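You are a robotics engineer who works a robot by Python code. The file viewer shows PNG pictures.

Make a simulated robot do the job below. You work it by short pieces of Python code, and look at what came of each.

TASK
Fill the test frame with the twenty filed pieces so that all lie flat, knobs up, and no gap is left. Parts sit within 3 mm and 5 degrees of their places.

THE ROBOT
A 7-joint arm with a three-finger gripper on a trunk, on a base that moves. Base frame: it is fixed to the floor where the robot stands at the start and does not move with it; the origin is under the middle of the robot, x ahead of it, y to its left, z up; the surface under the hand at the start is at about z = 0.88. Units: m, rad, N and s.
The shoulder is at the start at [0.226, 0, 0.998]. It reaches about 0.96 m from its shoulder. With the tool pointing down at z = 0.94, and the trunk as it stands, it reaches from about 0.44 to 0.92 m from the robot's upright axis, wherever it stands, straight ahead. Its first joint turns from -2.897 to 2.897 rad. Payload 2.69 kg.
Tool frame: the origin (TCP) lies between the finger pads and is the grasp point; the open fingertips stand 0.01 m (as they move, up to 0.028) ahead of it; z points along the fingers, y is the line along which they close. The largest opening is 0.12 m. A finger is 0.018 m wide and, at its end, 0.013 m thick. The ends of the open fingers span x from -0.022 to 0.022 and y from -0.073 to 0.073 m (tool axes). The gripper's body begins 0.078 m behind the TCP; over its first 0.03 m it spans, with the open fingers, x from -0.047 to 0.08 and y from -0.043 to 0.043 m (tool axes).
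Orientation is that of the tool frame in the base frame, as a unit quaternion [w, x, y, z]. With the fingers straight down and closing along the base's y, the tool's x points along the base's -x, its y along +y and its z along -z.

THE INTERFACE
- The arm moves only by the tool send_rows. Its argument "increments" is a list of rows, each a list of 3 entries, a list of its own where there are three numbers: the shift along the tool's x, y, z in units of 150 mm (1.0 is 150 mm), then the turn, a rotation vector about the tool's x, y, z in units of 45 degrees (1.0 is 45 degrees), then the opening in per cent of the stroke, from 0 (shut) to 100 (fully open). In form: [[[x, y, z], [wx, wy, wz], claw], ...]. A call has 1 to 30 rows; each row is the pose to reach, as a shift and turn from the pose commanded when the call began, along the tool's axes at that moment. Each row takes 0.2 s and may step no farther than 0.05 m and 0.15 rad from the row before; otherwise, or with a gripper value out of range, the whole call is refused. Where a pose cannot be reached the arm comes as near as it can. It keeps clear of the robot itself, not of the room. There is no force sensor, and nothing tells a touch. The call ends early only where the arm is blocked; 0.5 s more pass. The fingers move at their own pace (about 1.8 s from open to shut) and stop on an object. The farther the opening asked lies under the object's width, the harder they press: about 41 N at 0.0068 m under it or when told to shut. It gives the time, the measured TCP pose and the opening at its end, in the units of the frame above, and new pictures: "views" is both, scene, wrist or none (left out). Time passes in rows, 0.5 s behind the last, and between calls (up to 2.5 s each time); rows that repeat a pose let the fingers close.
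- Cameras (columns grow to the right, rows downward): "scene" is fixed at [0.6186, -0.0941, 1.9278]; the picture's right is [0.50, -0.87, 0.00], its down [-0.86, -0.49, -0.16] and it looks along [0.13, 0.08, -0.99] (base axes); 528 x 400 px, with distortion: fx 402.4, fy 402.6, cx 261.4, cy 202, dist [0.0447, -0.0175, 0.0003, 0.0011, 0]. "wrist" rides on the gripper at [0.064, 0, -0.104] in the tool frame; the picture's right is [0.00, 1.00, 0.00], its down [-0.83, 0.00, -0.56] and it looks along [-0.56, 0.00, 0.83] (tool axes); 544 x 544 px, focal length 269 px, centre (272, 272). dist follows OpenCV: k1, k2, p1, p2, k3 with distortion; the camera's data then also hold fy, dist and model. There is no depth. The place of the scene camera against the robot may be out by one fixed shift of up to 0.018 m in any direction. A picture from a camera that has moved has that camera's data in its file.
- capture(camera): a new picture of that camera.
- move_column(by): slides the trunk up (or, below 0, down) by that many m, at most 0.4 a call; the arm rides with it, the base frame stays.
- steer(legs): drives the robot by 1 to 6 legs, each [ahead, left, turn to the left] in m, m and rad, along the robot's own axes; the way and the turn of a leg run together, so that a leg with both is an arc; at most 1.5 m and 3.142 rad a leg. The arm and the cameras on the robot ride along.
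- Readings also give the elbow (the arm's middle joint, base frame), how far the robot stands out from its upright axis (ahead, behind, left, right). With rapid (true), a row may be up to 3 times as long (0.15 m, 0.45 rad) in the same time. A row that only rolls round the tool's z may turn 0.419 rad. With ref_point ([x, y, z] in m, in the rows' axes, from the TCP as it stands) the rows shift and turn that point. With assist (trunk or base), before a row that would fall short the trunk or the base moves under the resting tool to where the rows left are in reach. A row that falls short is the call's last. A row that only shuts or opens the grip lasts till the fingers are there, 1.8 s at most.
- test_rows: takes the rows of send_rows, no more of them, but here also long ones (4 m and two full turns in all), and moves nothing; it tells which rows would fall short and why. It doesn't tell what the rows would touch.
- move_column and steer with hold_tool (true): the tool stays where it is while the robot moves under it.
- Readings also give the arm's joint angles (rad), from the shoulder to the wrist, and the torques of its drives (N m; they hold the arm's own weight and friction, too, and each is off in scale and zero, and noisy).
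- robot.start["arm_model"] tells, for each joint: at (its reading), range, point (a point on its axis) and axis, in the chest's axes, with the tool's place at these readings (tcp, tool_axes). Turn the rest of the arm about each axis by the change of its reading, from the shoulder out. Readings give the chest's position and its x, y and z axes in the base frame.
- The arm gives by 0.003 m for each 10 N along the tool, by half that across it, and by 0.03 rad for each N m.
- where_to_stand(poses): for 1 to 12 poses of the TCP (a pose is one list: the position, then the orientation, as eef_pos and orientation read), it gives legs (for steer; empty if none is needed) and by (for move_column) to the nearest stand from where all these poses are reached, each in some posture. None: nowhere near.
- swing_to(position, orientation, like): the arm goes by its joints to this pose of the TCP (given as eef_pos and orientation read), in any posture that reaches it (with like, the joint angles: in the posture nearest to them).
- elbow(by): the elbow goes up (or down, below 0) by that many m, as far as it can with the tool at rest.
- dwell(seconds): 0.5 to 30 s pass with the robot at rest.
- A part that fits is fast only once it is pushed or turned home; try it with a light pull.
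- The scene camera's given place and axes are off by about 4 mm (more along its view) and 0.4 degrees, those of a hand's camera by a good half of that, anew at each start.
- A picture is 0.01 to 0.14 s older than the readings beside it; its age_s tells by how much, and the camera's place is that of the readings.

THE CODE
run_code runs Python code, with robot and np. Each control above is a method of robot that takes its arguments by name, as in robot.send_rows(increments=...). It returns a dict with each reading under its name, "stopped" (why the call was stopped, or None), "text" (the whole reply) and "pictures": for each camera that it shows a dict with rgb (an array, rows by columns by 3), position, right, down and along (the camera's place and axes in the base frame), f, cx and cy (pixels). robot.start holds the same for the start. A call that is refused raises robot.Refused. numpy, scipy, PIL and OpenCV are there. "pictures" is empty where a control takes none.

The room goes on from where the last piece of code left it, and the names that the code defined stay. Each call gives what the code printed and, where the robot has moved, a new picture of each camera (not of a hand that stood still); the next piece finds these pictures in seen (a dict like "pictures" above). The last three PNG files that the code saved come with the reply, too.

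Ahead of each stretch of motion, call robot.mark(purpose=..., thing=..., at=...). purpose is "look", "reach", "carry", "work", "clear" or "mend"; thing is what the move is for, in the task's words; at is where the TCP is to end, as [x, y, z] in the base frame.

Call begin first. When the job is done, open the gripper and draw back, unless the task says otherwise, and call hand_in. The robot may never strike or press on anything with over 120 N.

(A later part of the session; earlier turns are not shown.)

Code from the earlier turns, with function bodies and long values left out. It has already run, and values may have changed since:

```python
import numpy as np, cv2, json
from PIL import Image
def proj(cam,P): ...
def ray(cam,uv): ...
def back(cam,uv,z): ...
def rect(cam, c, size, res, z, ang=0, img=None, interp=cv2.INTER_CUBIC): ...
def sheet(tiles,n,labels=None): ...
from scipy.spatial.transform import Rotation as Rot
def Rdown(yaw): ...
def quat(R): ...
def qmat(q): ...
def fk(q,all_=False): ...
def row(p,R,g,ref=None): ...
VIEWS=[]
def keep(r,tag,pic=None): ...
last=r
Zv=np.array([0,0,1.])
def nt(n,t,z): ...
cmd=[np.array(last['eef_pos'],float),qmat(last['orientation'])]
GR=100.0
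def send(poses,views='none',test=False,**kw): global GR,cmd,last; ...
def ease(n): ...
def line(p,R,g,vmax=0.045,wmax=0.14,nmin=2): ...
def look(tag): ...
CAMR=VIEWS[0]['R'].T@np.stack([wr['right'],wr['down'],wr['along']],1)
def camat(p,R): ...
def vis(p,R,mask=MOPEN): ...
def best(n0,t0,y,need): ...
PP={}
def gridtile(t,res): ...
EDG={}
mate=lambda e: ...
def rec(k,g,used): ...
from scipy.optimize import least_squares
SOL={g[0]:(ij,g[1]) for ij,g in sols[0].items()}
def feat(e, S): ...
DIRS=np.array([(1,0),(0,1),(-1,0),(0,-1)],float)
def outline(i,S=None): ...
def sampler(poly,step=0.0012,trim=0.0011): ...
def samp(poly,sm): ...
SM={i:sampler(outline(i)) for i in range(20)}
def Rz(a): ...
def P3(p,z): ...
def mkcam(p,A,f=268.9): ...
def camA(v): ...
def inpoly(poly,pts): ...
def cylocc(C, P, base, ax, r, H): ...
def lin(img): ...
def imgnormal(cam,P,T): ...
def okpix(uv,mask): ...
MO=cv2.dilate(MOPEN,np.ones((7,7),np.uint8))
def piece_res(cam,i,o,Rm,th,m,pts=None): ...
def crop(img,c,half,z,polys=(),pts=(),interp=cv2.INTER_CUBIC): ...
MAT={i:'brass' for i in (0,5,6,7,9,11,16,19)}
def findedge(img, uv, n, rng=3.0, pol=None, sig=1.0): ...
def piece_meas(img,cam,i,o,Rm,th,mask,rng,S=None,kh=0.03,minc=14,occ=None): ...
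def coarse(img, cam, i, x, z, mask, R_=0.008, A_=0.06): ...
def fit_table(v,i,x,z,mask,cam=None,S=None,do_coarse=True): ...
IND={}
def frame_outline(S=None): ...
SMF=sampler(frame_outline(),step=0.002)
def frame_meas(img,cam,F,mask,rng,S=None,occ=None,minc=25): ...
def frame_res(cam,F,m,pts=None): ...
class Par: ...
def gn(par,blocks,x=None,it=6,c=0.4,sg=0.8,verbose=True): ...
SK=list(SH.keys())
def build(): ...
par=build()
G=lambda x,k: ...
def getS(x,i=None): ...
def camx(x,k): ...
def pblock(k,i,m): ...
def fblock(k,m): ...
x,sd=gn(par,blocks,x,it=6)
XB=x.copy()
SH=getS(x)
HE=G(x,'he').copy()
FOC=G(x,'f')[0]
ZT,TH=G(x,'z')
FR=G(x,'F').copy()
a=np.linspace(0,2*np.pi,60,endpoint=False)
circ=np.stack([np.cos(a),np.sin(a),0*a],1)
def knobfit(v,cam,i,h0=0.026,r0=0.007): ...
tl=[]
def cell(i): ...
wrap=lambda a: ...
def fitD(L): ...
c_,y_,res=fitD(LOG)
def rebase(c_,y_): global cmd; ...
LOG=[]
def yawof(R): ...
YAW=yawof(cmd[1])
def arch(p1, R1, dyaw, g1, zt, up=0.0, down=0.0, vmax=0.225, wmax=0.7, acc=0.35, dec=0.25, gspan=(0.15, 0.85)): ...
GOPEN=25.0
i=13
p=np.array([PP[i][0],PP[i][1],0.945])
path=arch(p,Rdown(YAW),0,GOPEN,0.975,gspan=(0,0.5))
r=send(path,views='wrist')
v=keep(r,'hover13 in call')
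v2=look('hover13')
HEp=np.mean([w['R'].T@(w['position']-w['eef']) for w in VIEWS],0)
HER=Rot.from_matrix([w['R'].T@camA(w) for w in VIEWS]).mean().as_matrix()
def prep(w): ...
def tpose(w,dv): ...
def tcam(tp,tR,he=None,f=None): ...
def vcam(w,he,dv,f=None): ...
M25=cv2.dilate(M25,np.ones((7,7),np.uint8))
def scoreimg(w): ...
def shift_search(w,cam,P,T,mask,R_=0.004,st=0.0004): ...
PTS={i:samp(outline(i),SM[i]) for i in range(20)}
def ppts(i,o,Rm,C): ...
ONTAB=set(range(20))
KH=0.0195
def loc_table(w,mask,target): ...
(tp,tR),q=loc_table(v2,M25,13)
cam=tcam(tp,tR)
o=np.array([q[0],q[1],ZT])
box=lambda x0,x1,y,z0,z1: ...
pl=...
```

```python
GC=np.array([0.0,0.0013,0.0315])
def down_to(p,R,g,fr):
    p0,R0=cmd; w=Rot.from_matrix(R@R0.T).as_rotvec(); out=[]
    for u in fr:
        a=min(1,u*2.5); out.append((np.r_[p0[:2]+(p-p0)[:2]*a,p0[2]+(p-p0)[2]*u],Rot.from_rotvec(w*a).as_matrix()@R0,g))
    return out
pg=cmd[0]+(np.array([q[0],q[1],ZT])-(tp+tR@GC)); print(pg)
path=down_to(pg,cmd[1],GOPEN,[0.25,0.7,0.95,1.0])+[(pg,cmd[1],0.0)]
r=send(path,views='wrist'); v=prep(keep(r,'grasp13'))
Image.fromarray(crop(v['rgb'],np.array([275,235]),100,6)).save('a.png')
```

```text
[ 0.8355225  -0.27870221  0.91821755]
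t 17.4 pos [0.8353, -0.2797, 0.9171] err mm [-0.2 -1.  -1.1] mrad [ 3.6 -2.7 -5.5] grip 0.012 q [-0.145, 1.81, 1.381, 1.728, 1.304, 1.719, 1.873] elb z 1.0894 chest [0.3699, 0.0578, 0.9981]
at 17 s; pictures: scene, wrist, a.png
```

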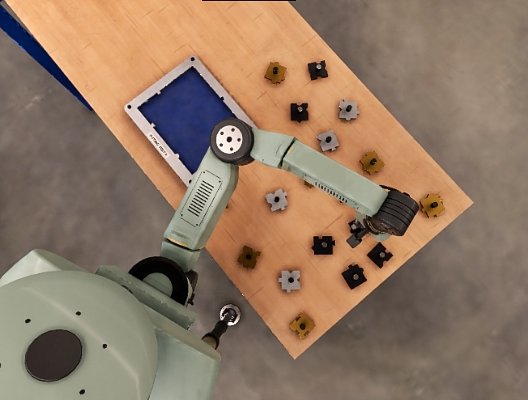

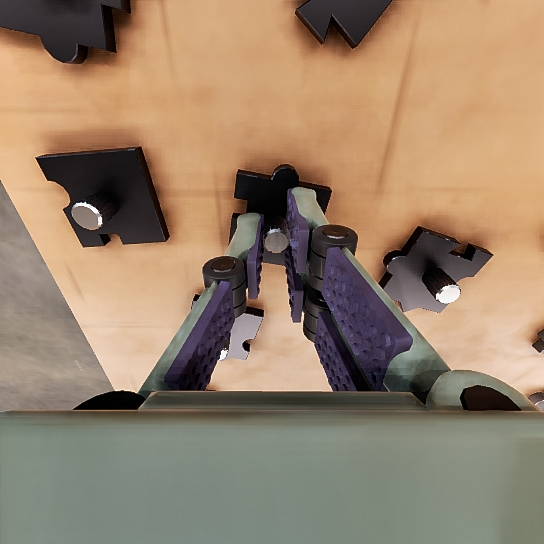

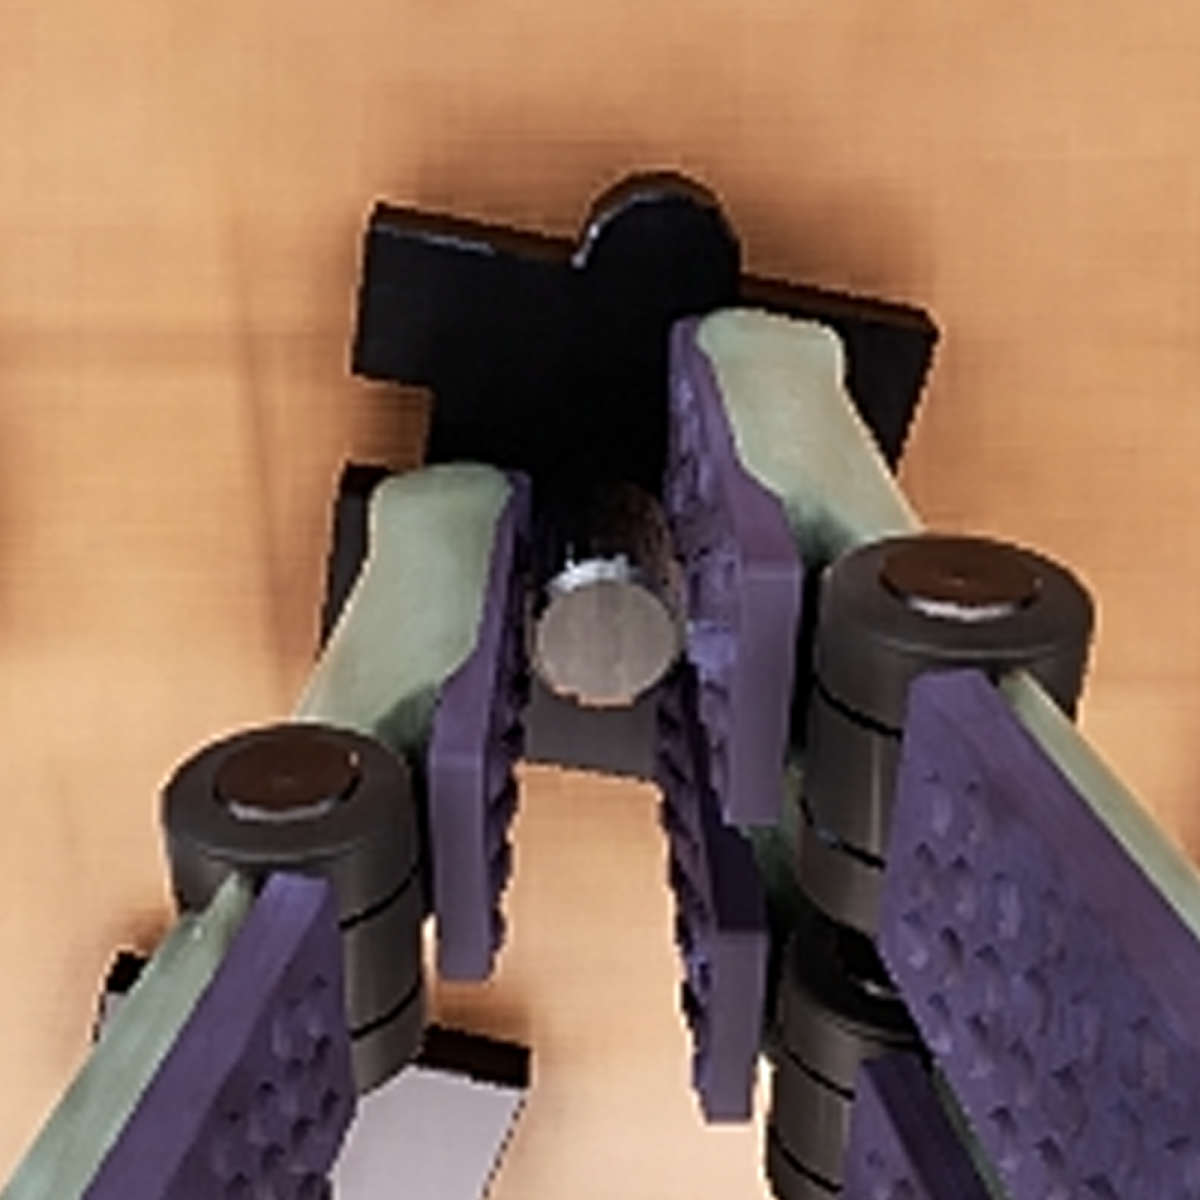

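```python
cf=lambda L:[(275+(a-599.5)/6,235+(b-599.5)/6) for a,b in L]
Lf=[(136,392)]+cf([(85,1200),(215,905),(175,900),(160,800),(200,745),(298,718),(365,560),(372,490),(400,468),(470,460),(532,474),(525,760),(515,870),(492,982),(438,982),(425,920),(422,1040),(352,1100),(325,1150),(300,1200)])+[(208,392)]
Rf=[(328,392)]+cf([(790,1200),(760,1150),(755,1122),(705,1122),(682,1000),(658,790),(655,700),(685,620),(665,480),(668,325),(720,308),(835,322),(848,385),(922,530),(1030,548),(1095,600),(1090,715),(1200,860)])+[(446,368),(495,376),(530,405),(400,420)]
MC0=np.zeros((544,544),np.uint8)
for pl in (Lf,Rf,[(0,405),(70,400),(100,388),(544,388),(544,544),(0,544)]): cv2.fillPoly(MC0,[np.round(np.array(pl)*16).astype(np.int32)],1,8,4)
MC=cv2.dilate(MC0,cv2.getStructuringElement(cv2.MORPH_ELLIPSE,(5,5)))
def loc_grasp(w,i):
    # the held piece still rests on the table: camera from the others, then the piece itself
    prep(w); cam=vcam(w,HE,np.zeros(6)); po=lambda q:(np.array([q[0],q[1],ZT]),Rz(q[2]))
    ids=[j for j in ONTAB if j!=i and np.linalg.norm(PP[j][:2]-cam['position'][:2])<0.2]
    par=Par(); par.add('v',np.zeros(6),[.001,.001,.0005]+[.001]*3,1e-3)
    for j in ids: par.add(j,PP[j],[.0004,.0004,.006],[1e-3,1e-3,1e-2])
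    c=w['tp']+w['tR']@GC
    par.add(i,[c[0],c[1],PP[i][2]],[.003,.003,.1],[1e-3,1e-3,1e-2]); x=np.array(par.x0); g=lambda x,k:x[par.ix[k]]
    x[par.ix[i]]=coarse(w['img'],cam,i,g(x,i),ZT,MC,0.0024,0.12)
    for rng in (4,3,2,1.5):
        cam=vcam(w,HE,g(x,'v')); bl=[]; used=[]
        for j in ids+[i]:
            m=piece_meas(w['img'],cam,j,*po(g(x,j)),TH,MC,min(rng,2.5) if j==i else rng,kh=KH)
            if m and len(m['ids'])>15:
                used.append((j,len(m['ids']))); bl.append((['v',j],lambda x,j=j,m=m:piece_res(vcam(w,HE,g(x,'v')),j,*po(g(x,j)),TH,m,PTS[j][0])))
        x,sd=gn(par,bl,x,it=3,verbose=rng==1.5)
    w['dv']=g(x,'v').copy(); w['mask']=MC; w['tab']=[u[0] for u in used if u[0]!=i]
    tp,tR=tpose(w,g(x,'v')); o,Rm=po(g(x,i)); hp,hR=tR.T@(o-tp),tR.T@Rm
    print('used',used,'dv',np.round(g(x,'v')*1e3,2),'moved',np.round((g(x,i)-PP[i])*1e3,2),'in hand',np.round(hp*1e3,2),'tool-cmd',np.round((tp-cmd[0])*1e3,2),np.round(Rot.from_matrix(tR@cmd[1].T).as_rotvec()*1e3,1))
    return hp,hR
hp,hR=loc_grasp(v,13)
def tool_for(o,ang,hp,hR):
    R=Rz(ang)@hR.T; return np.asarray(o)-R@hp,R
c=cell(13); p1,R1=tool_for([c[0],c[1],FR[3]+TH+0.006],c[2],hp,hR)
R1=Rdown(yawof(R1)); dy=wrap(yawof(R1)-yawof(cmd[1]))
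path=arch(p1,R1,dy,0,0.975,up=0.012,down=0.008); print(len(path),dy,p1,send(path,test=True))
robot.mark(purpose='carry',thing='filed piece for the near left corner',at=[p1[0],p1[1],p1[2]-0.013])
ONTAB.discard(13)
r=send(path,views='wrist'); v=prep(keep(r,'above13'))
Image.fromarray(v['rgb'][:400]).resize((1632,1200),Image.BICUBIC).save('a.png')
```

```text
rms 0.14565471246316575 step 0.0009989114922676304
used [(8, 110), (12, 59), (14, 36), (15, 136), (17, 43), (13, 83)] dv [ 0.12 -0.88 -0.91  0.12  0.09  0.33] moved [-0.43 -1.43 -8.12] in hand [ 0.98  1.61 30.56] tool-cmd [ 0.96 -1.9  -2.43] [ 2.7 -1.9 -3.4]
20 1.7453675313262513 [0.83418699 0.36918382 0.93639623] every row is in reach
t 21.9 pos [0.8342, 0.3683, 0.9376] err mm [ 0.  -0.9  1.2] mrad [3.1 2.6 1.7] grip 0.012 q [-1.635, 1.855, 1.344, 1.778, 1.244, 1.724, 1.552] elb z 1.1068 chest [0.3712, 0.058, 0.9975]
at 22 s; pictures: scene, wrist, a.png
```

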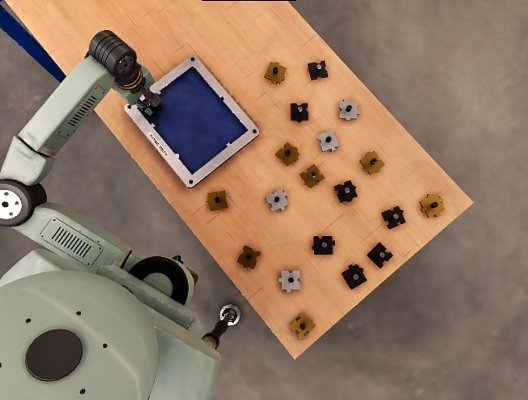

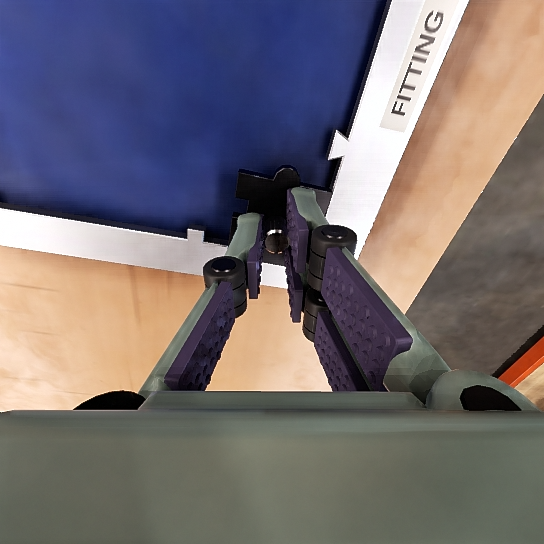

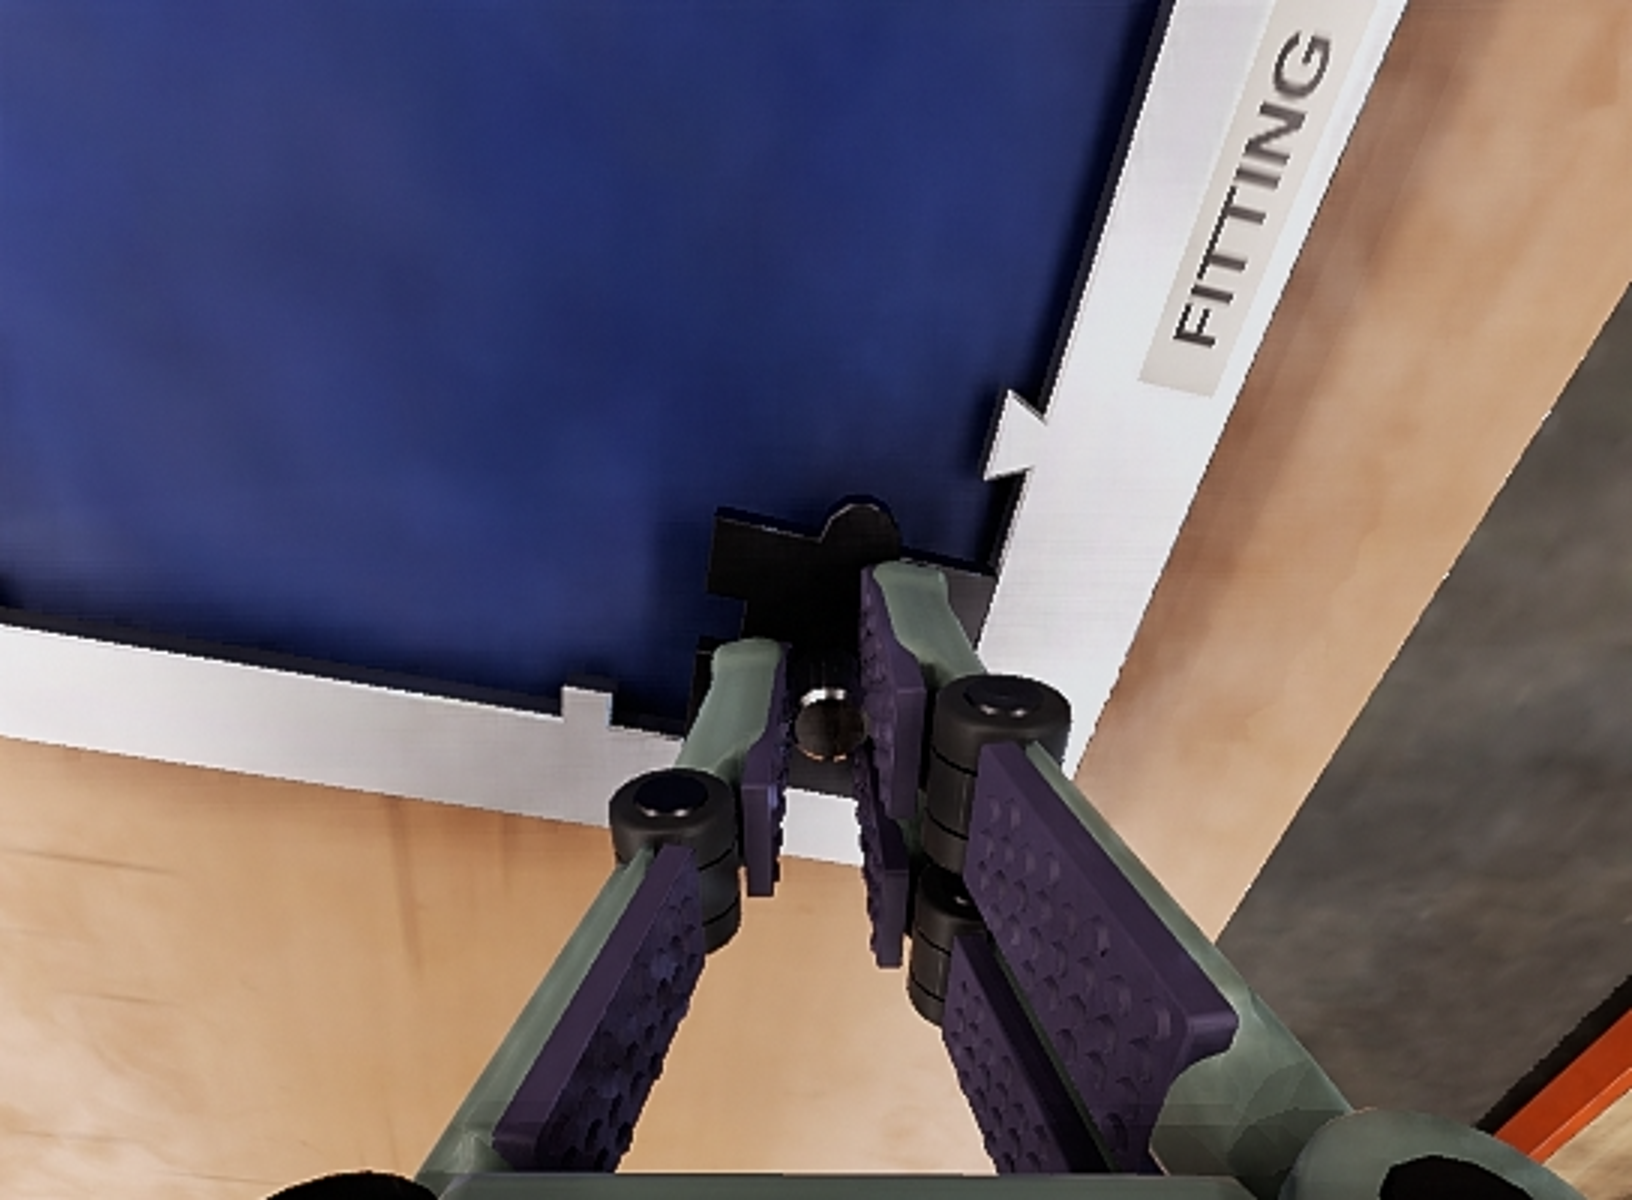

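```python
PLACED={}
FPT=samp(frame_outline(),SMF)
def heldmask(cam,i,o,Rm,base):
    m=base.copy(); pl=outline(i)
    for zz in np.linspace(0,-TH-0.001,5): cv2.fillPoly(m,[np.round(proj(cam,o+P3(pl,zz)@Rm.T)*16).astype(np.int32)],1,8,4)
    return cv2.dilate(m,np.ones((3,3),np.uint8))
w=v; cam=vcam(w,HE,np.zeros(6)); tp,tR=tpose(w,np.zeros(6))
mk=heldmask(cam,13,tp+tR@hp,tR@hR,MC); mk=cv2.dilate(mk,np.ones((3,3),np.uint8))
P=np.array([FR[0],FR[1],FR[3]])+P3(FPT[0],0)@Rz(FR[2]).T
d=shift_search(w,cam,P,P3(FPT[1],0)@Rz(FR[2]).T,mk,0.006); print(d)
w['dv']=np.r_[-d,0,0,0]; w['mask']=mk; w['fr']=True; w['tab']=[]
for k in range(8):
    VIEWS[k]['mask']=MO; VIEWS[k]['tab']=[i for (kk,i) in IND if kk==k]; VIEWS[k]['fr']=k<3
    cam=vcam(VIEWS[k],HE,np.zeros(6)); old=VIEWS[k]
    dv=G(XB,('v',k)); Rt=old['A']@CAMR.T; pos=old['position']+Rt@HE[:3]+dv[:3]
    VIEWS[k]['dv']=np.r_[pos-cam['position'],Rot.from_matrix(Rot.from_rotvec(dv[3:]).as_matrix()@old['A']@(old['tR']@HER).T).as_rotvec()]
SH0=dict(SH); PP0={i:PP[i].copy() for i in PP}
def BA(rounds=2,views=None):
    global par,HE,FOC,ZT,TH,FR,SH,PTS,FPT,HM
    views=[k for k,w in enumerate(VIEWS) if 'dv' in w] if views is None else views
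    par=Par(); par.add('he',np.zeros(6),[.002]*3+[.004]*3,1e-3); par.add('f',268.9,0.3,1)
    par.add('z',[ZT,TH],[.01,.002],1e-3); par.add('F',FR,1,1e-3)
    for k in SK: par.add(k,SH[k],1.0,1.)
    par.add('hm',[0,0],0.5,1.)
    for k in views: par.add(('v',k),np.zeros(6),[.0005]*3+[.001]*3,1e-3)
    for i in range(20): par.add(('p',i),PP[i],1,[1e-3,1e-3,1e-2])
    x=np.array(par.x0); x[par.ix['he']]=HE; x[par.ix['f']]=FOC
    for k in views: x[par.ix['v',k]]=VIEWS[k]['dv']
    for it in range(rounds):
        bl=[]
        for k in views:
            w=VIEWS[k]; cam=camx(x,k); z=G(x,'z')
            for i in w['tab']:
                q=G(x,('p',i)); m=piece_meas(w['img'],cam,i,np.array([q[0],q[1],z[0]]),Rz(q[2]),z[1],w['mask'],2 if it==0 else 1.5,getS(x,i),kh=KH)
                if m: bl.append(pblock(k,i,m))
            if w.get('fr'):
                m=frame_meas(w['img'],cam,G(x,'F'),w['mask'],3 if it==0 else 2,getS(x),occ=w.get('occ'))
                if m: bl.append(fblock(k,m))
        x,sd=gn(par,bl,x,it=4)
    for k in ['he','z','F']: print(k,np.round(G(x,k)*1e3,2),np.round(G(sd,k)*1e3,2))
    print(np.round([G(x,('v',k))*1e3 for k in views],2))
    print({k:np.round(G(x,k),2).tolist() for k in SK+['f','hm']})
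    SH=getS(x); HE=G(x,'he').copy(); FOC=G(x,'f')[0]; ZT,TH=G(x,'z'); FR=G(x,'F').copy()
    for i in range(20): PP[i]=G(x,('p',i)).copy()
    for k in views: VIEWS[k]['dv']=G(x,('v',k)).copy()
    PTS={i:samp(outline(i),SM[i]) for i in range(20)}; FPT=samp(frame_outline(),SMF)
BA(3)
```

```text
[-0.0012  0.      0.    ]
rms 0.17483097170918685 step 0.03679327888368015
rms 0.1727694491170853 step 0.004470608032847359
rms 0.17322909318686103 step 0.0013166231008471508
he [-1.84 -1.32 -0.02 -3.21  0.09 -1.65] [0.46 0.43 1.96 0.68 0.61 0.72]
z [885.65   6.77] [1.97 0.09]
F [  865.56   252.88 -1929.39   893.54] [0.45 0.44 0.95 1.98]
[[-0.01  0.47 -0.27  0.17  0.63  0.24]
 [ 0.01  0.19  0.51  0.34 -0.02  0.19]
 [-0.47 -0.23  0.11 -0.31 -0.03 -0.07]
 [-0.44 -0.04  0.28 -0.1   0.42  0.35]
 [ 0.03 -0.03 -0.24 -0.26 -0.    0.18]
 [-0.18  0.08 -0.03 -0.61 -0.29 -1.12]
 [-0.06 -0.26 -0.27  0.28 -0.1  -1.3 ]
 [ 0.67  0.73  0.63  0.28 -0.5   0.01]
 [ 0.36 -0.39  0.19 -0.32 -0.04  0.55]
 [-0.05 -0.53 -0.57  0.2   0.02  0.99]
 [ 0.14  0.02 -0.33  0.04  0.02  0.09]]
{'h': [23.78], 'off': [5.99], 'Qw1': [4.73], 'Qd1': [7.03], 'Qw0': [5.17], 'Qd0': [6.98], 'Vw1': [7.47], 'Vd1': [7.35], 'Vw0': [7.57], 'Vd0': [7.58], 'Da1': [4.17], 'Db1': [7.21], 'Dd1': [6.99], 'Da0': [4.89], 'Db0': [7.85], 'Dd0': [7.03], 'Rr1': [6.74], 'Re1': [0.07], 'Rr0': [7.05], 'Re0': [-0.24], 'p': [48.03], 'fc': [0.08], 'f': [269.0], 'hm': [0.12, -0.01]}
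at 22 s; pictures: none, as the robot has not moved
```

```python
def hpose(h,hp,hR): return hp+h[:3],Rot.from_rotvec(h[3:]).as_matrix()@hR
def toF(o,Rm):
    # pose in the frame's axes: X, Y, height of the top face over the frame's top, turn; tilt
    d=Rz(-FR[2])@(o-np.array([FR[0],FR[1],FR[3]])); A=Rz(-FR[2])@Rm
    return np.r_[d,np.arctan2(A[1,0]-A[0,1],A[0,0]+A[1,1])],A[:2,2]
def nom(i): (a_,b_),r_=SOL[i]; return np.array([(a_-2)*SH['p']*1e-3,(b_-1.5)*SH['p']*1e-3,r_*np.pi/2])
DZP=0.0
def fromF(q,dz=None): return np.array([FR[0],FR[1],FR[3]+(DZP if dz is None else dz)])+Rz(FR[2])@np.array([q[0],q[1],0]),Rz(FR[2]+q[2])
def dev(i,q): d=np.array(q)-nom(i); d[2]=wrap(d[2]); return d
fmt=lambda d:'%+.2f %+.2f mm %+.2f deg'%(d[0]*1e3,d[1]*1e3,np.degrees(d[2]))
def knobmask(cam,m,ids,Q):
    m=m.copy()
    for j in ids:
        o,_=fromF(Q[j]); P=np.vstack([o+circ*0.0078,o+circ*0.0078+0.0185*Zv])
        if ((P-cam['position'])@cam['along']).min()>0.02: cv2.fillPoly(m,[cv2.convexHull(np.round(proj(cam,P)*16).astype(np.int32))],1,8,4)
    return m
def held_only(w,i,hp,hR,sig,mask=None,rngs=(2.5,2,1.5)):
    cam=tcam(np.zeros(3),np.eye(3)); par=Par(); par.add('h',np.zeros(6),sig,[1e-3]*3+[1e-2]*3); x=np.zeros(6)
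    for rng in rngs:
        m=piece_meas(w['img'],cam,i,*hpose(x,hp,hR),TH,MC if mask is None else mask,rng,kh=KH,minc=8)
        x,sd=gn(par,[(['h'],lambda x:piece_res(cam,i,*hpose(x,hp,hR),TH,m,PTS[i][0]))],x,it=3,verbose=False)
    return x,sd,m,piece_res(cam,i,*hpose(x,hp,hR),TH,m,PTS[i][0])
hp,hR=loc_grasp(VIEWS[9],13) if False else (None,None)
w=VIEWS[9]; tp,tR=tpose(w,w['dv']); cam=tcam(tp,tR); c=tp+tR@GC
xq,m,rms=fit_table(w,13,np.array([c[0],c[1],PP[13][2]]),ZT,MC,cam)
hp,hR=tR.T@(np.array([xq[0],xq[1],ZT])-tp),tR.T@Rz(xq[2]); print(hp*1e3,rms)
tl=[]
for k in (9,10):
    xh,sd,m,res=held_only(VIEWS[k],13,hp,hR,[.001,.001,.0002,.03,.03,.02]); print(k,len(res),np.round(xh*1e3,2),np.round(sd*1e3,2),np.median(abs(res))*1.48)
    cam0=tcam(np.zeros(3),np.eye(3)); o,Rm=hpose(xh,hp,hR)
    im=255*(VIEWS[k]['img']/255)**0.55
    tl.append(crop(im,np.array([280,215]),62,7,polys=[(proj(cam0,o+circ@Rm.T*.0067+.018*Rm[:,2]),(255,0,0))],pts=[(m['e'],(0,255,0))]))
Image.fromarray(sheet(tl,2)).save('a.png')
```

```text
[ 1.00918186  0.92217153 30.48075803] 0.16802801814333074
9 83 [ 0.01  0.01 -0.02  2.34 -0.74  0.43] [ 0.08  0.09  0.18 18.77 11.94  5.48] 0.17242683119816427
10 82 [-0.22  0.48  0.05  3.42 -5.35 20.33] [ 0.09  0.1   0.18 19.02 12.33  5.89] 0.22475227745213694
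at 22 s; pictures: a.png
```

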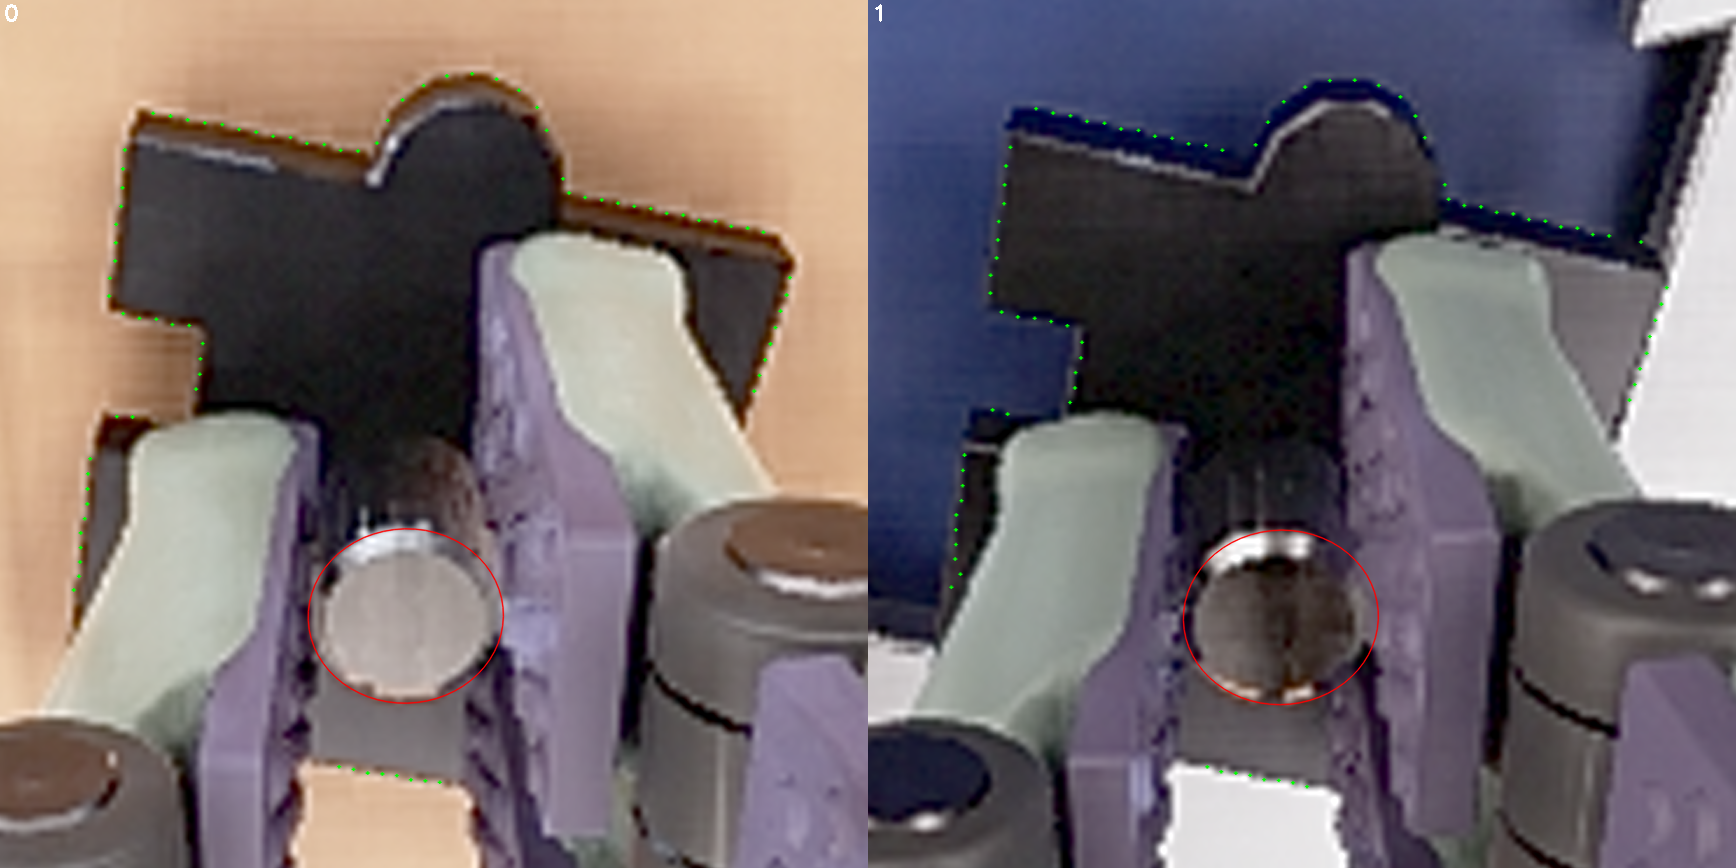

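```python
GC=np.array([0.0008,0.0012,0.0310])
CELL={SOL[i][0]:i for i in SOL}
def side_of(i):
    # for each sample: which side of the piece it lies on
    poly=outline(i); n=[1+len(feat(e,SH)) for e in EDG[i]]; sidx=np.repeat(np.arange(4),n); return sidx[SM[i][0]]
SIDE={i:side_of(i) for i in range(20)}
def neigh(i):
    (a_,b_),r_=SOL[i]; out=[]
    for k in range(4):
        d=DIRS[(k+r_)%4].astype(int); out.append(CELL.get((a_+d[0],b_+d[1]),'F'))
    return out
def sub(m,k): return {a:b[k] for a,b in m.items()}
PSIG={}
def loc_frame(w,i=None,hp=None,hR=None,base=None,hsig=(.001,.001,.0002,.008,.008,.03),show=True,dv0=None,name='a.png'):
    prep(w); base=MC if base is None else base; cam0=tcam(np.zeros(3),np.eye(3)); out={}
    mk=base; pts=[]; polys=[]
    if i is not None:
        xh,sd,mh,res=held_only(w,i,hp,hR,list(hsig),rngs=(3,2,1.5)); hp2,hR2=hpose(xh,hp,hR)
        print('held: n',len(res),'rms %.2f'%(np.median(abs(res))*1.48),'change',np.round(xh*1e3,2))
        mk=cv2.dilate(heldmask(cam0,i,hp2,hR2,base),np.ones((3,3),np.uint8)); pts.append((mh['e'],(0,255,0)))
    cam=vcam(w,HE,np.zeros(6)); ids=list(PLACED)
    par=Par(); par.add('v',np.zeros(6),[.001,.001,.0005]+[.001]*3,1e-3)
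    for j in ids: par.add(j,PLACED[j],PSIG.get(j,[.0003,.0003,.008]),[1e-3,1e-3,1e-2])
    x=np.array(par.x0); g=lambda x,k:x[par.ix[k]]
    m1=knobmask(cam,mk,ids,PLACED)
    L=[(np.array([FR[0],FR[1],FR[3]])+P3(FPT[0],0)@Rz(FR[2]).T,P3(FPT[1],0)@Rz(FR[2]).T)]+[ppts(j,*fromF(PLACED[j]),cam['position']) for j in ids if MAT[j]!='black']
    x[:3]=-shift_search(w,cam,np.vstack([l[0] for l in L]),np.vstack([l[1] for l in L]),m1,0.002,0.00025)
    for rng in (3,2,1.5):
        cam=vcam(w,HE,g(x,'v')); m1=knobmask(cam,mk,ids,{j:g(x,j) for j in ids}); ms={}
        mf=frame_meas(w['img'],cam,FR,m1,rng); bl=[(['v'],lambda x:frame_res(vcam(w,HE,g(x,'v')),FR,mf,FPT[0]))] if mf else []
        for j in ids:
            m=piece_meas(w['img'],cam,j,*fromF(g(x,j)),TH,m1,rng,kh=0.001,minc=8)
            if not m: continue
            free=np.array([n_!='F' and n_ not in PLACED for n_ in neigh(j)]); m=sub(m,free[SIDE[j][m['ids']]])
            if len(m['ids'])>5:
                ms[j]=m; bl.append((['v',j],lambda x,j=j,m=m:piece_res(vcam(w,HE,g(x,'v')),j,*fromF(g(x,j)),TH,m,PTS[j][0])))
        x,sd=gn(par,bl,x,it=3,verbose=False)
    w['dv']=g(x,'v').copy(); w['mask']=m1; w['fr']=True; w['tab']=[]
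    tp,tR=tpose(w,w['dv']); cam=tcam(tp,tR)
    print('frame n',len(mf['ids']),'rms %.2f'%(np.median(abs(bl[0][1](x)))*1.48),'dv',np.round(w['dv']*1e3,2),'sd',np.round(g(sd,'v')*1e3,2))
    print('tool-cmd',np.round((tp-cmd[0])*1e3,2),np.round(Rot.from_matrix(tR@cmd[1].T).as_rotvec()*1e3,1))
    for j in ms: print('  placed',j,len(ms[j]['ids']),fmt(dev(j,g(x,j))),'(was',fmt(dev(j,PLACED[j]))+')','sd',np.round(g(sd,j)*1e3,2))
    out.update(tp=tp,tR=tR,Q={j:g(x,j).copy() for j in ids},Qsd={j:g(sd,j).copy() for j in ids},cam=cam)
    pts.append((mf['e'],(255,0,0))); pts+=[(m['e'],(0,255,255)) for m in ms.values()]
    if i is not None:
        q,tilt=toF(tp+tR@hp2,tR@hR2); out.update(hp=hp2,hR=hR2,q=q[[0,1,3]],h=q[2])
        print('HELD',i,'off',fmt(dev(i,q[[0,1,3]])),'top over rim %.2f'%(q[2]*1e3),'tilt',np.round(tilt*1e3,1))
    if show: Image.fromarray(crop(255*(w['img']/255)**0.7,np.array([272,175]),175,4,pts=pts)[:1200]).save(name)
    return out
def aim(st,q,h):
    # command that brings the held piece to q in the frame, its top h over the rim
    o,Rm=fromF(q,h); o0=st['tp']+st['tR']@st['hp']; a=wrap(q[2]-st['q'][2])
    tp1=o-Rz(a)@(o0-st['tp'])
    return st['cp']+(tp1-st['tp']),Rz(a)@st['cR']
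def state(w,i,hp,hR,**k):
    st=loc_frame(w,i,hp,hR,**k); st['cp']=cmd[0].copy(); st['cR']=cmd[1].copy(); return st
st=state(VIEWS[10],13,hp,hR)
p1,R1=aim(st,nom(13),0.0095); print(np.round((p1-cmd[0])*1e3,2))
r=send(down_to(p1,R1,0,[0.5,1.0]),views='wrist'); v=prep(keep(r,'near13'))
st=state(v,13,st['hp'],st['hR'])
```

```text
held: n 82 rms 0.23 change [-0.23  0.45  0.05  1.02 -1.42 21.06]
frame n 111 rms 0.15 dv [ 0.15  0.02 -0.33  0.04  0.05  0.05] sd [0.11 0.2  0.31 0.99 0.96 0.8 ]
tool-cmd [ 1.74 -1.42  0.87] [2.8 1.6 0.3]
HELD 13 off -0.16 +2.69 mm -1.20 deg top over rim 13.20 tilt [ 3.3 -1.7]
[-2.59  0.82 -3.7 ]
t 22.5 pos [0.8322, 0.3684, 0.9338] err mm [ 0.6 -1.6  1.1] mrad [ 0.  -0.  -3.7] grip 0.012 q [-1.644, 1.852, 1.349, 1.785, 1.248, 1.721, 1.536] elb z 1.104 chest [0.3712, 0.058, 0.9975]
held: n 80 rms 0.30 change [-0.03  0.01  0.06  1.62 -1.21 -0.17]
frame n 108 rms 0.17 dv [ 0.51  0.62 -0.39  0.12  0.03  0.24] sd [0.11 0.22 0.34 0.99 0.97 0.83]
tool-cmd [ 1.88 -0.93  1.64] [ 0.4  0.5 -2.7]
HELD 13 off -0.48 +0.00 mm -0.16 deg top over rim 10.21 tilt [ 3.  -4.9]
at 22 s; pictures: scene, wrist, a.png
```

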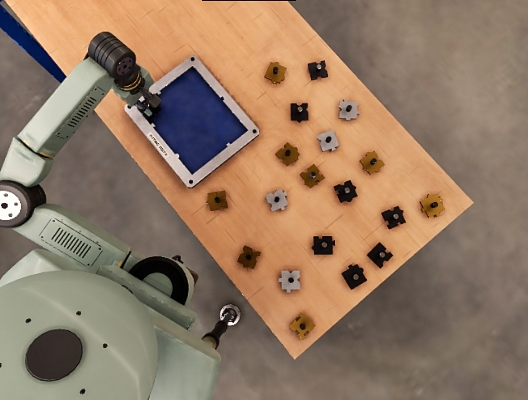

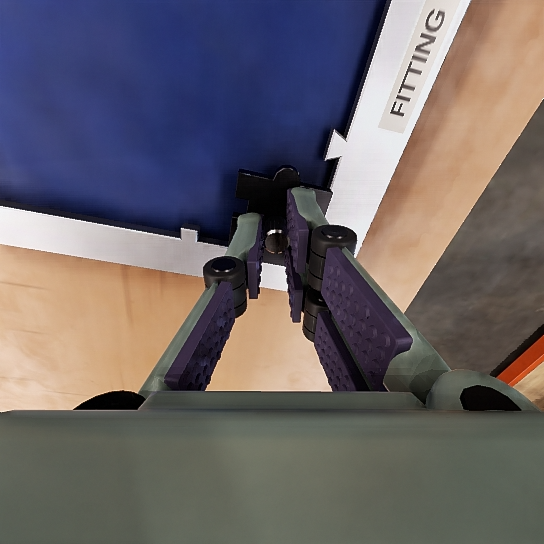

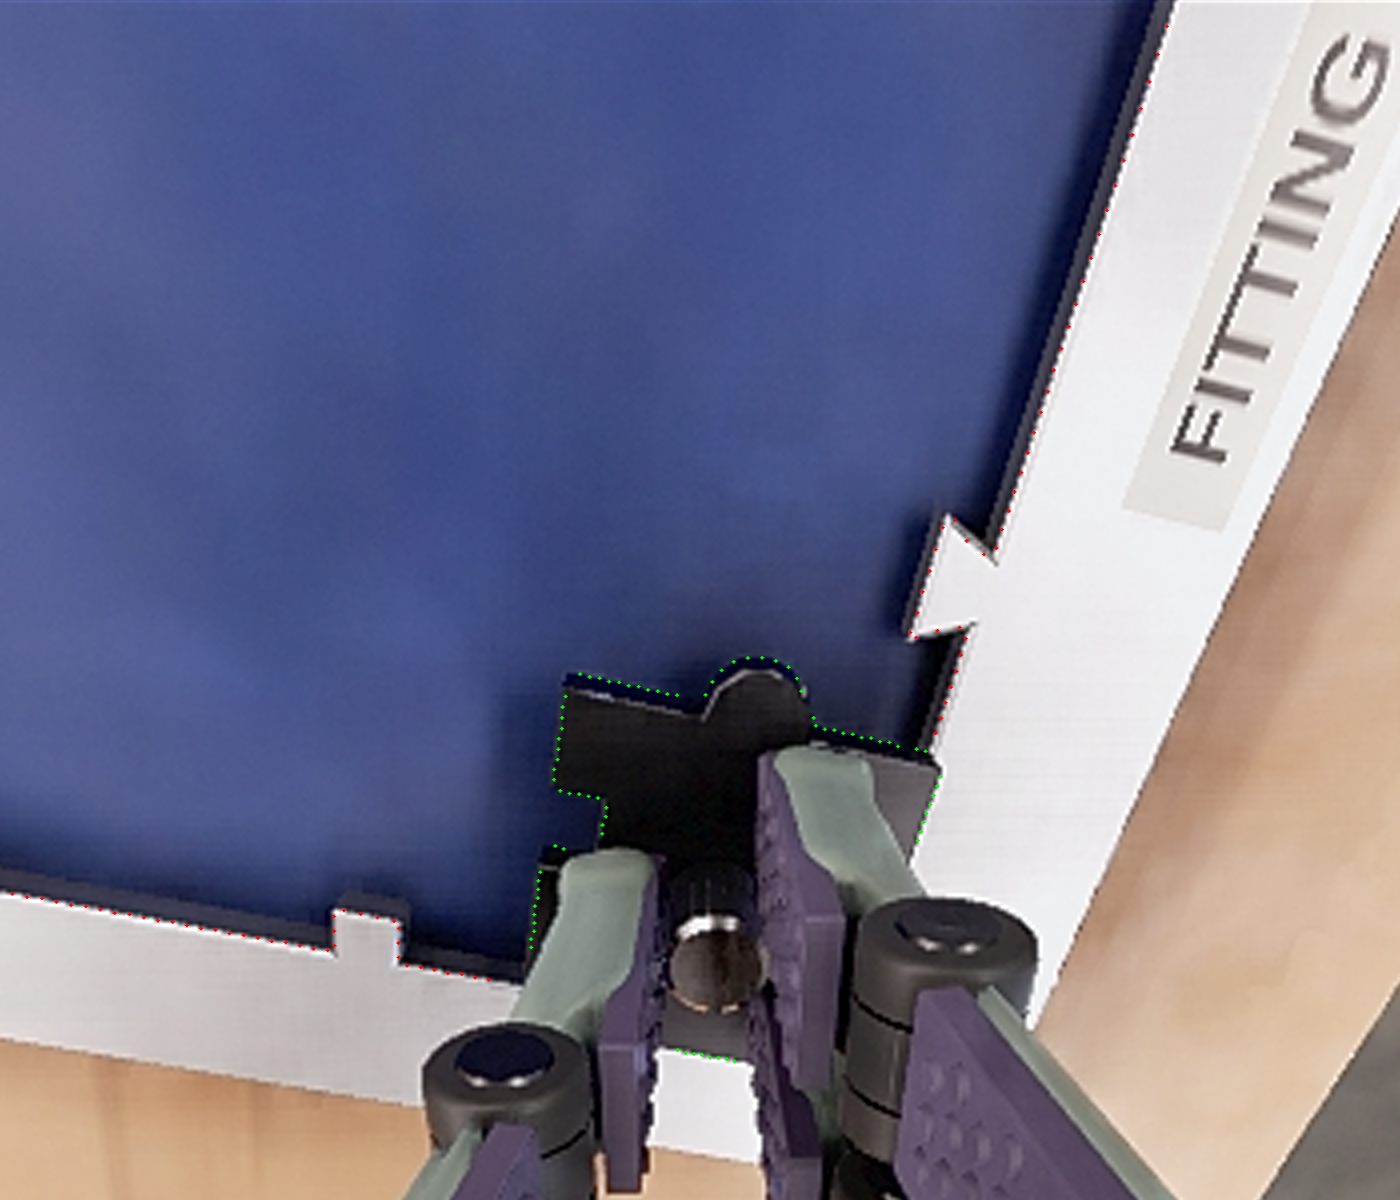

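```python
w=prep(keep(last,'near13 later',seen['wrist'])); st2=state(w,13,st['hp'],st['hR'],show=False); VIEWS.pop()
q=nom(13)+[0.0003,0.0003,0]
p1,R1=aim(st2,q,0.0005); print(np.round((p1-cmd[0])*1e3,2))
r=send(down_to(p1,R1,0,[0.1,0.4,0.75,1.0]),views='wrist'); v=prep(keep(r,'in13'))
st=state(v,13,st2['hp'],st2['hR'])
print(r['joint torques'],LOG[-2][5])
```

```text
held: n 80 rms 0.28 change [-0.02  0.    0.06  1.58 -1.08  0.39]
frame n 108 rms 0.18 dv [ 0.51  0.62 -0.39  0.12  0.03  0.24] sd [0.11 0.22 0.34 0.99 0.97 0.83]
tool-cmd [ 1.88 -0.93  1.63] [ 0.4  0.5 -2.7]
HELD 13 off -0.50 -0.01 mm -0.18 deg top over rim 10.15 tilt [ 4.4 -6.2]
[ 0.   -0.85 -9.65]
t 23.5 pos [0.8322, 0.3687, 0.9261] err mm [ 0.6 -0.5  3. ] mrad [ 0.  -0.  -6.9] grip 0.0115 q [-1.648, 1.84, 1.361, 1.799, 1.26, 1.707, 1.532] elb z 1.1006 chest [0.3712, 0.0579, 0.9975]
held: n 79 rms 0.27 change [-0.25  0.15 -0.05 -0.24 -0.94 -6.43]
frame n 101 rms 0.20 dv [ 0.74  0.22 -0.22  0.11 -0.12  0.55] sd [0.11 0.21 0.32 0.99 0.97 0.83]
tool-cmd [ 1.38 -1.02  2.27] [ 0.9  0.1 -7.2]
HELD 13 off +0.31 -0.34 mm +0.11 deg top over rim 1.18 tilt [ 5.9 -6. ]
[-0.85, 16.57, -10.41, -2.54, 0.23, -0.06, 0.07] [-0.31, 17.05, -10.62, -2.52, 0.07, -0.08, 0.07]
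at 24 s; pictures: scene, wrist, a.png
```

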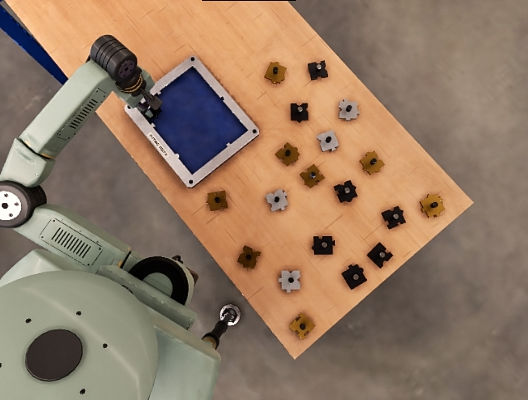

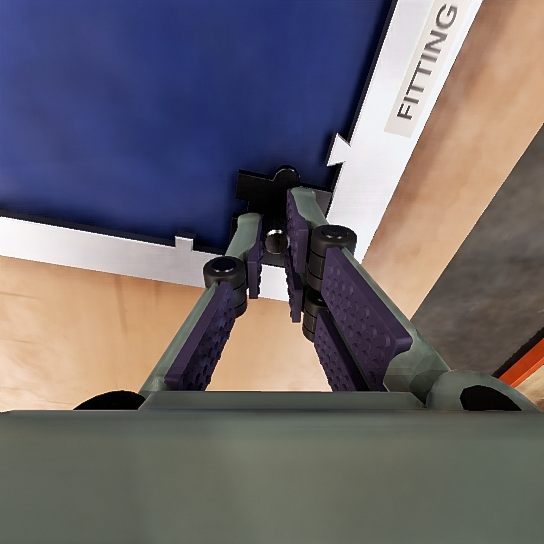

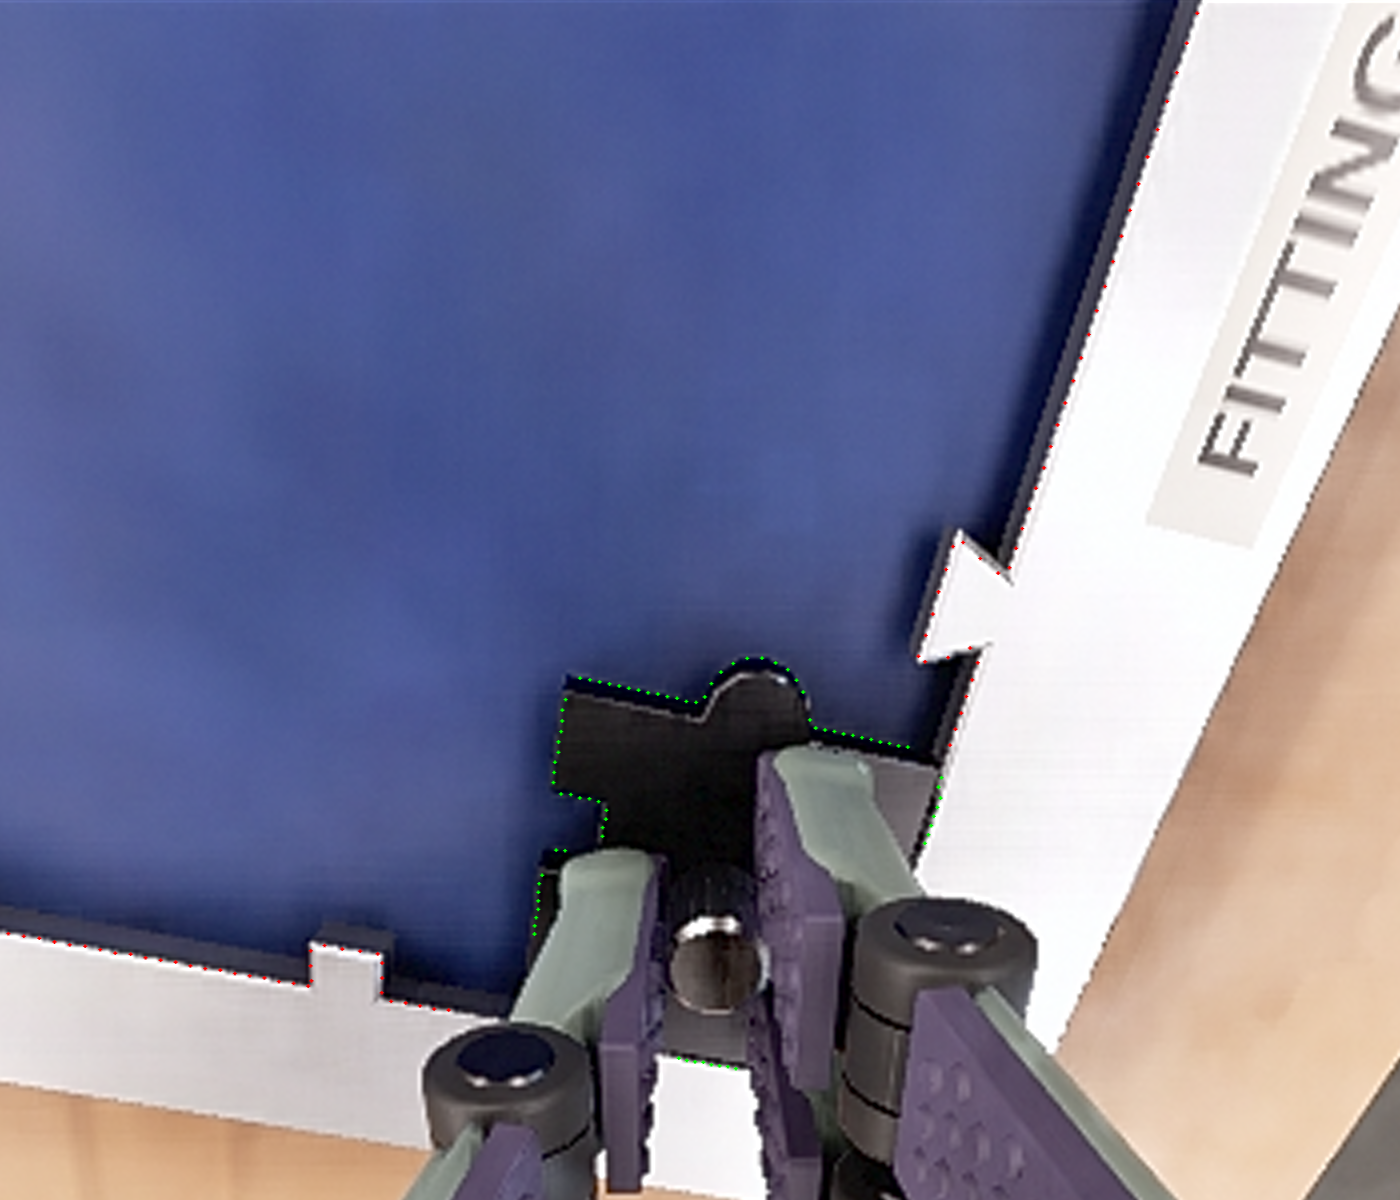

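```python
robot.mark(purpose='work',thing='filed piece for the near left corner',at=(cmd[0]-0.0017*Zv).tolist())
p1,R1=aim(st,nom(13)+[-0.0010,-0.0012,0],-0.0005); print(np.round((p1-cmd[0])*1e3,2))
r=send(down_to(p1,R1,0,[0.5,1.0]),views='wrist'); v=prep(keep(r,'home13'))
st=state(v,13,st['hp'],st['hR'])
print(r['joint torques'],LOG[-2][5])
Image.fromarray(sheet([crop(255*(VIEWS[k]['img']/255)**0.6,np.array([285,215]),62,7) for k in (-2,-1)],2)).save('b.png')
```

```text
[-0.35  1.53 -1.68]
t 24.0 pos [0.8321, 0.3688, 0.9261] err mm [ 0.8 -1.9  4.7] mrad [-2.8  0.2 -9.3] grip 0.0115 q [-1.648, 1.838, 1.361, 1.796, 1.26, 1.709, 1.536] elb z 1.1006 chest [0.371, 0.0576, 0.9975]
held: n 79 rms 0.26 change [ 0.01  0.03 -0.06 -0.44 -0.66 -0.6 ]
frame n 101 rms 0.17 dv [ 0.07  0.   -0.46  0.09 -0.01  0.37] sd [0.11 0.22 0.33 0.99 0.96 0.84]
tool-cmd [ 1.68 -2.06  3.53] [-1.9  0.6 -7.1]
HELD 13 off -0.02 -0.57 mm +0.04 deg top over rim 0.82 tilt [ 3.7 -5.9]
[-2.51, 15.88, -8.65, -3.7, 1.3, -0.02, 0.15] [-0.85, 16.57, -10.41, -2.54, 0.23, -0.06, 0.07]
at 24 s; pictures: scene, wrist, a.png, b.png
```

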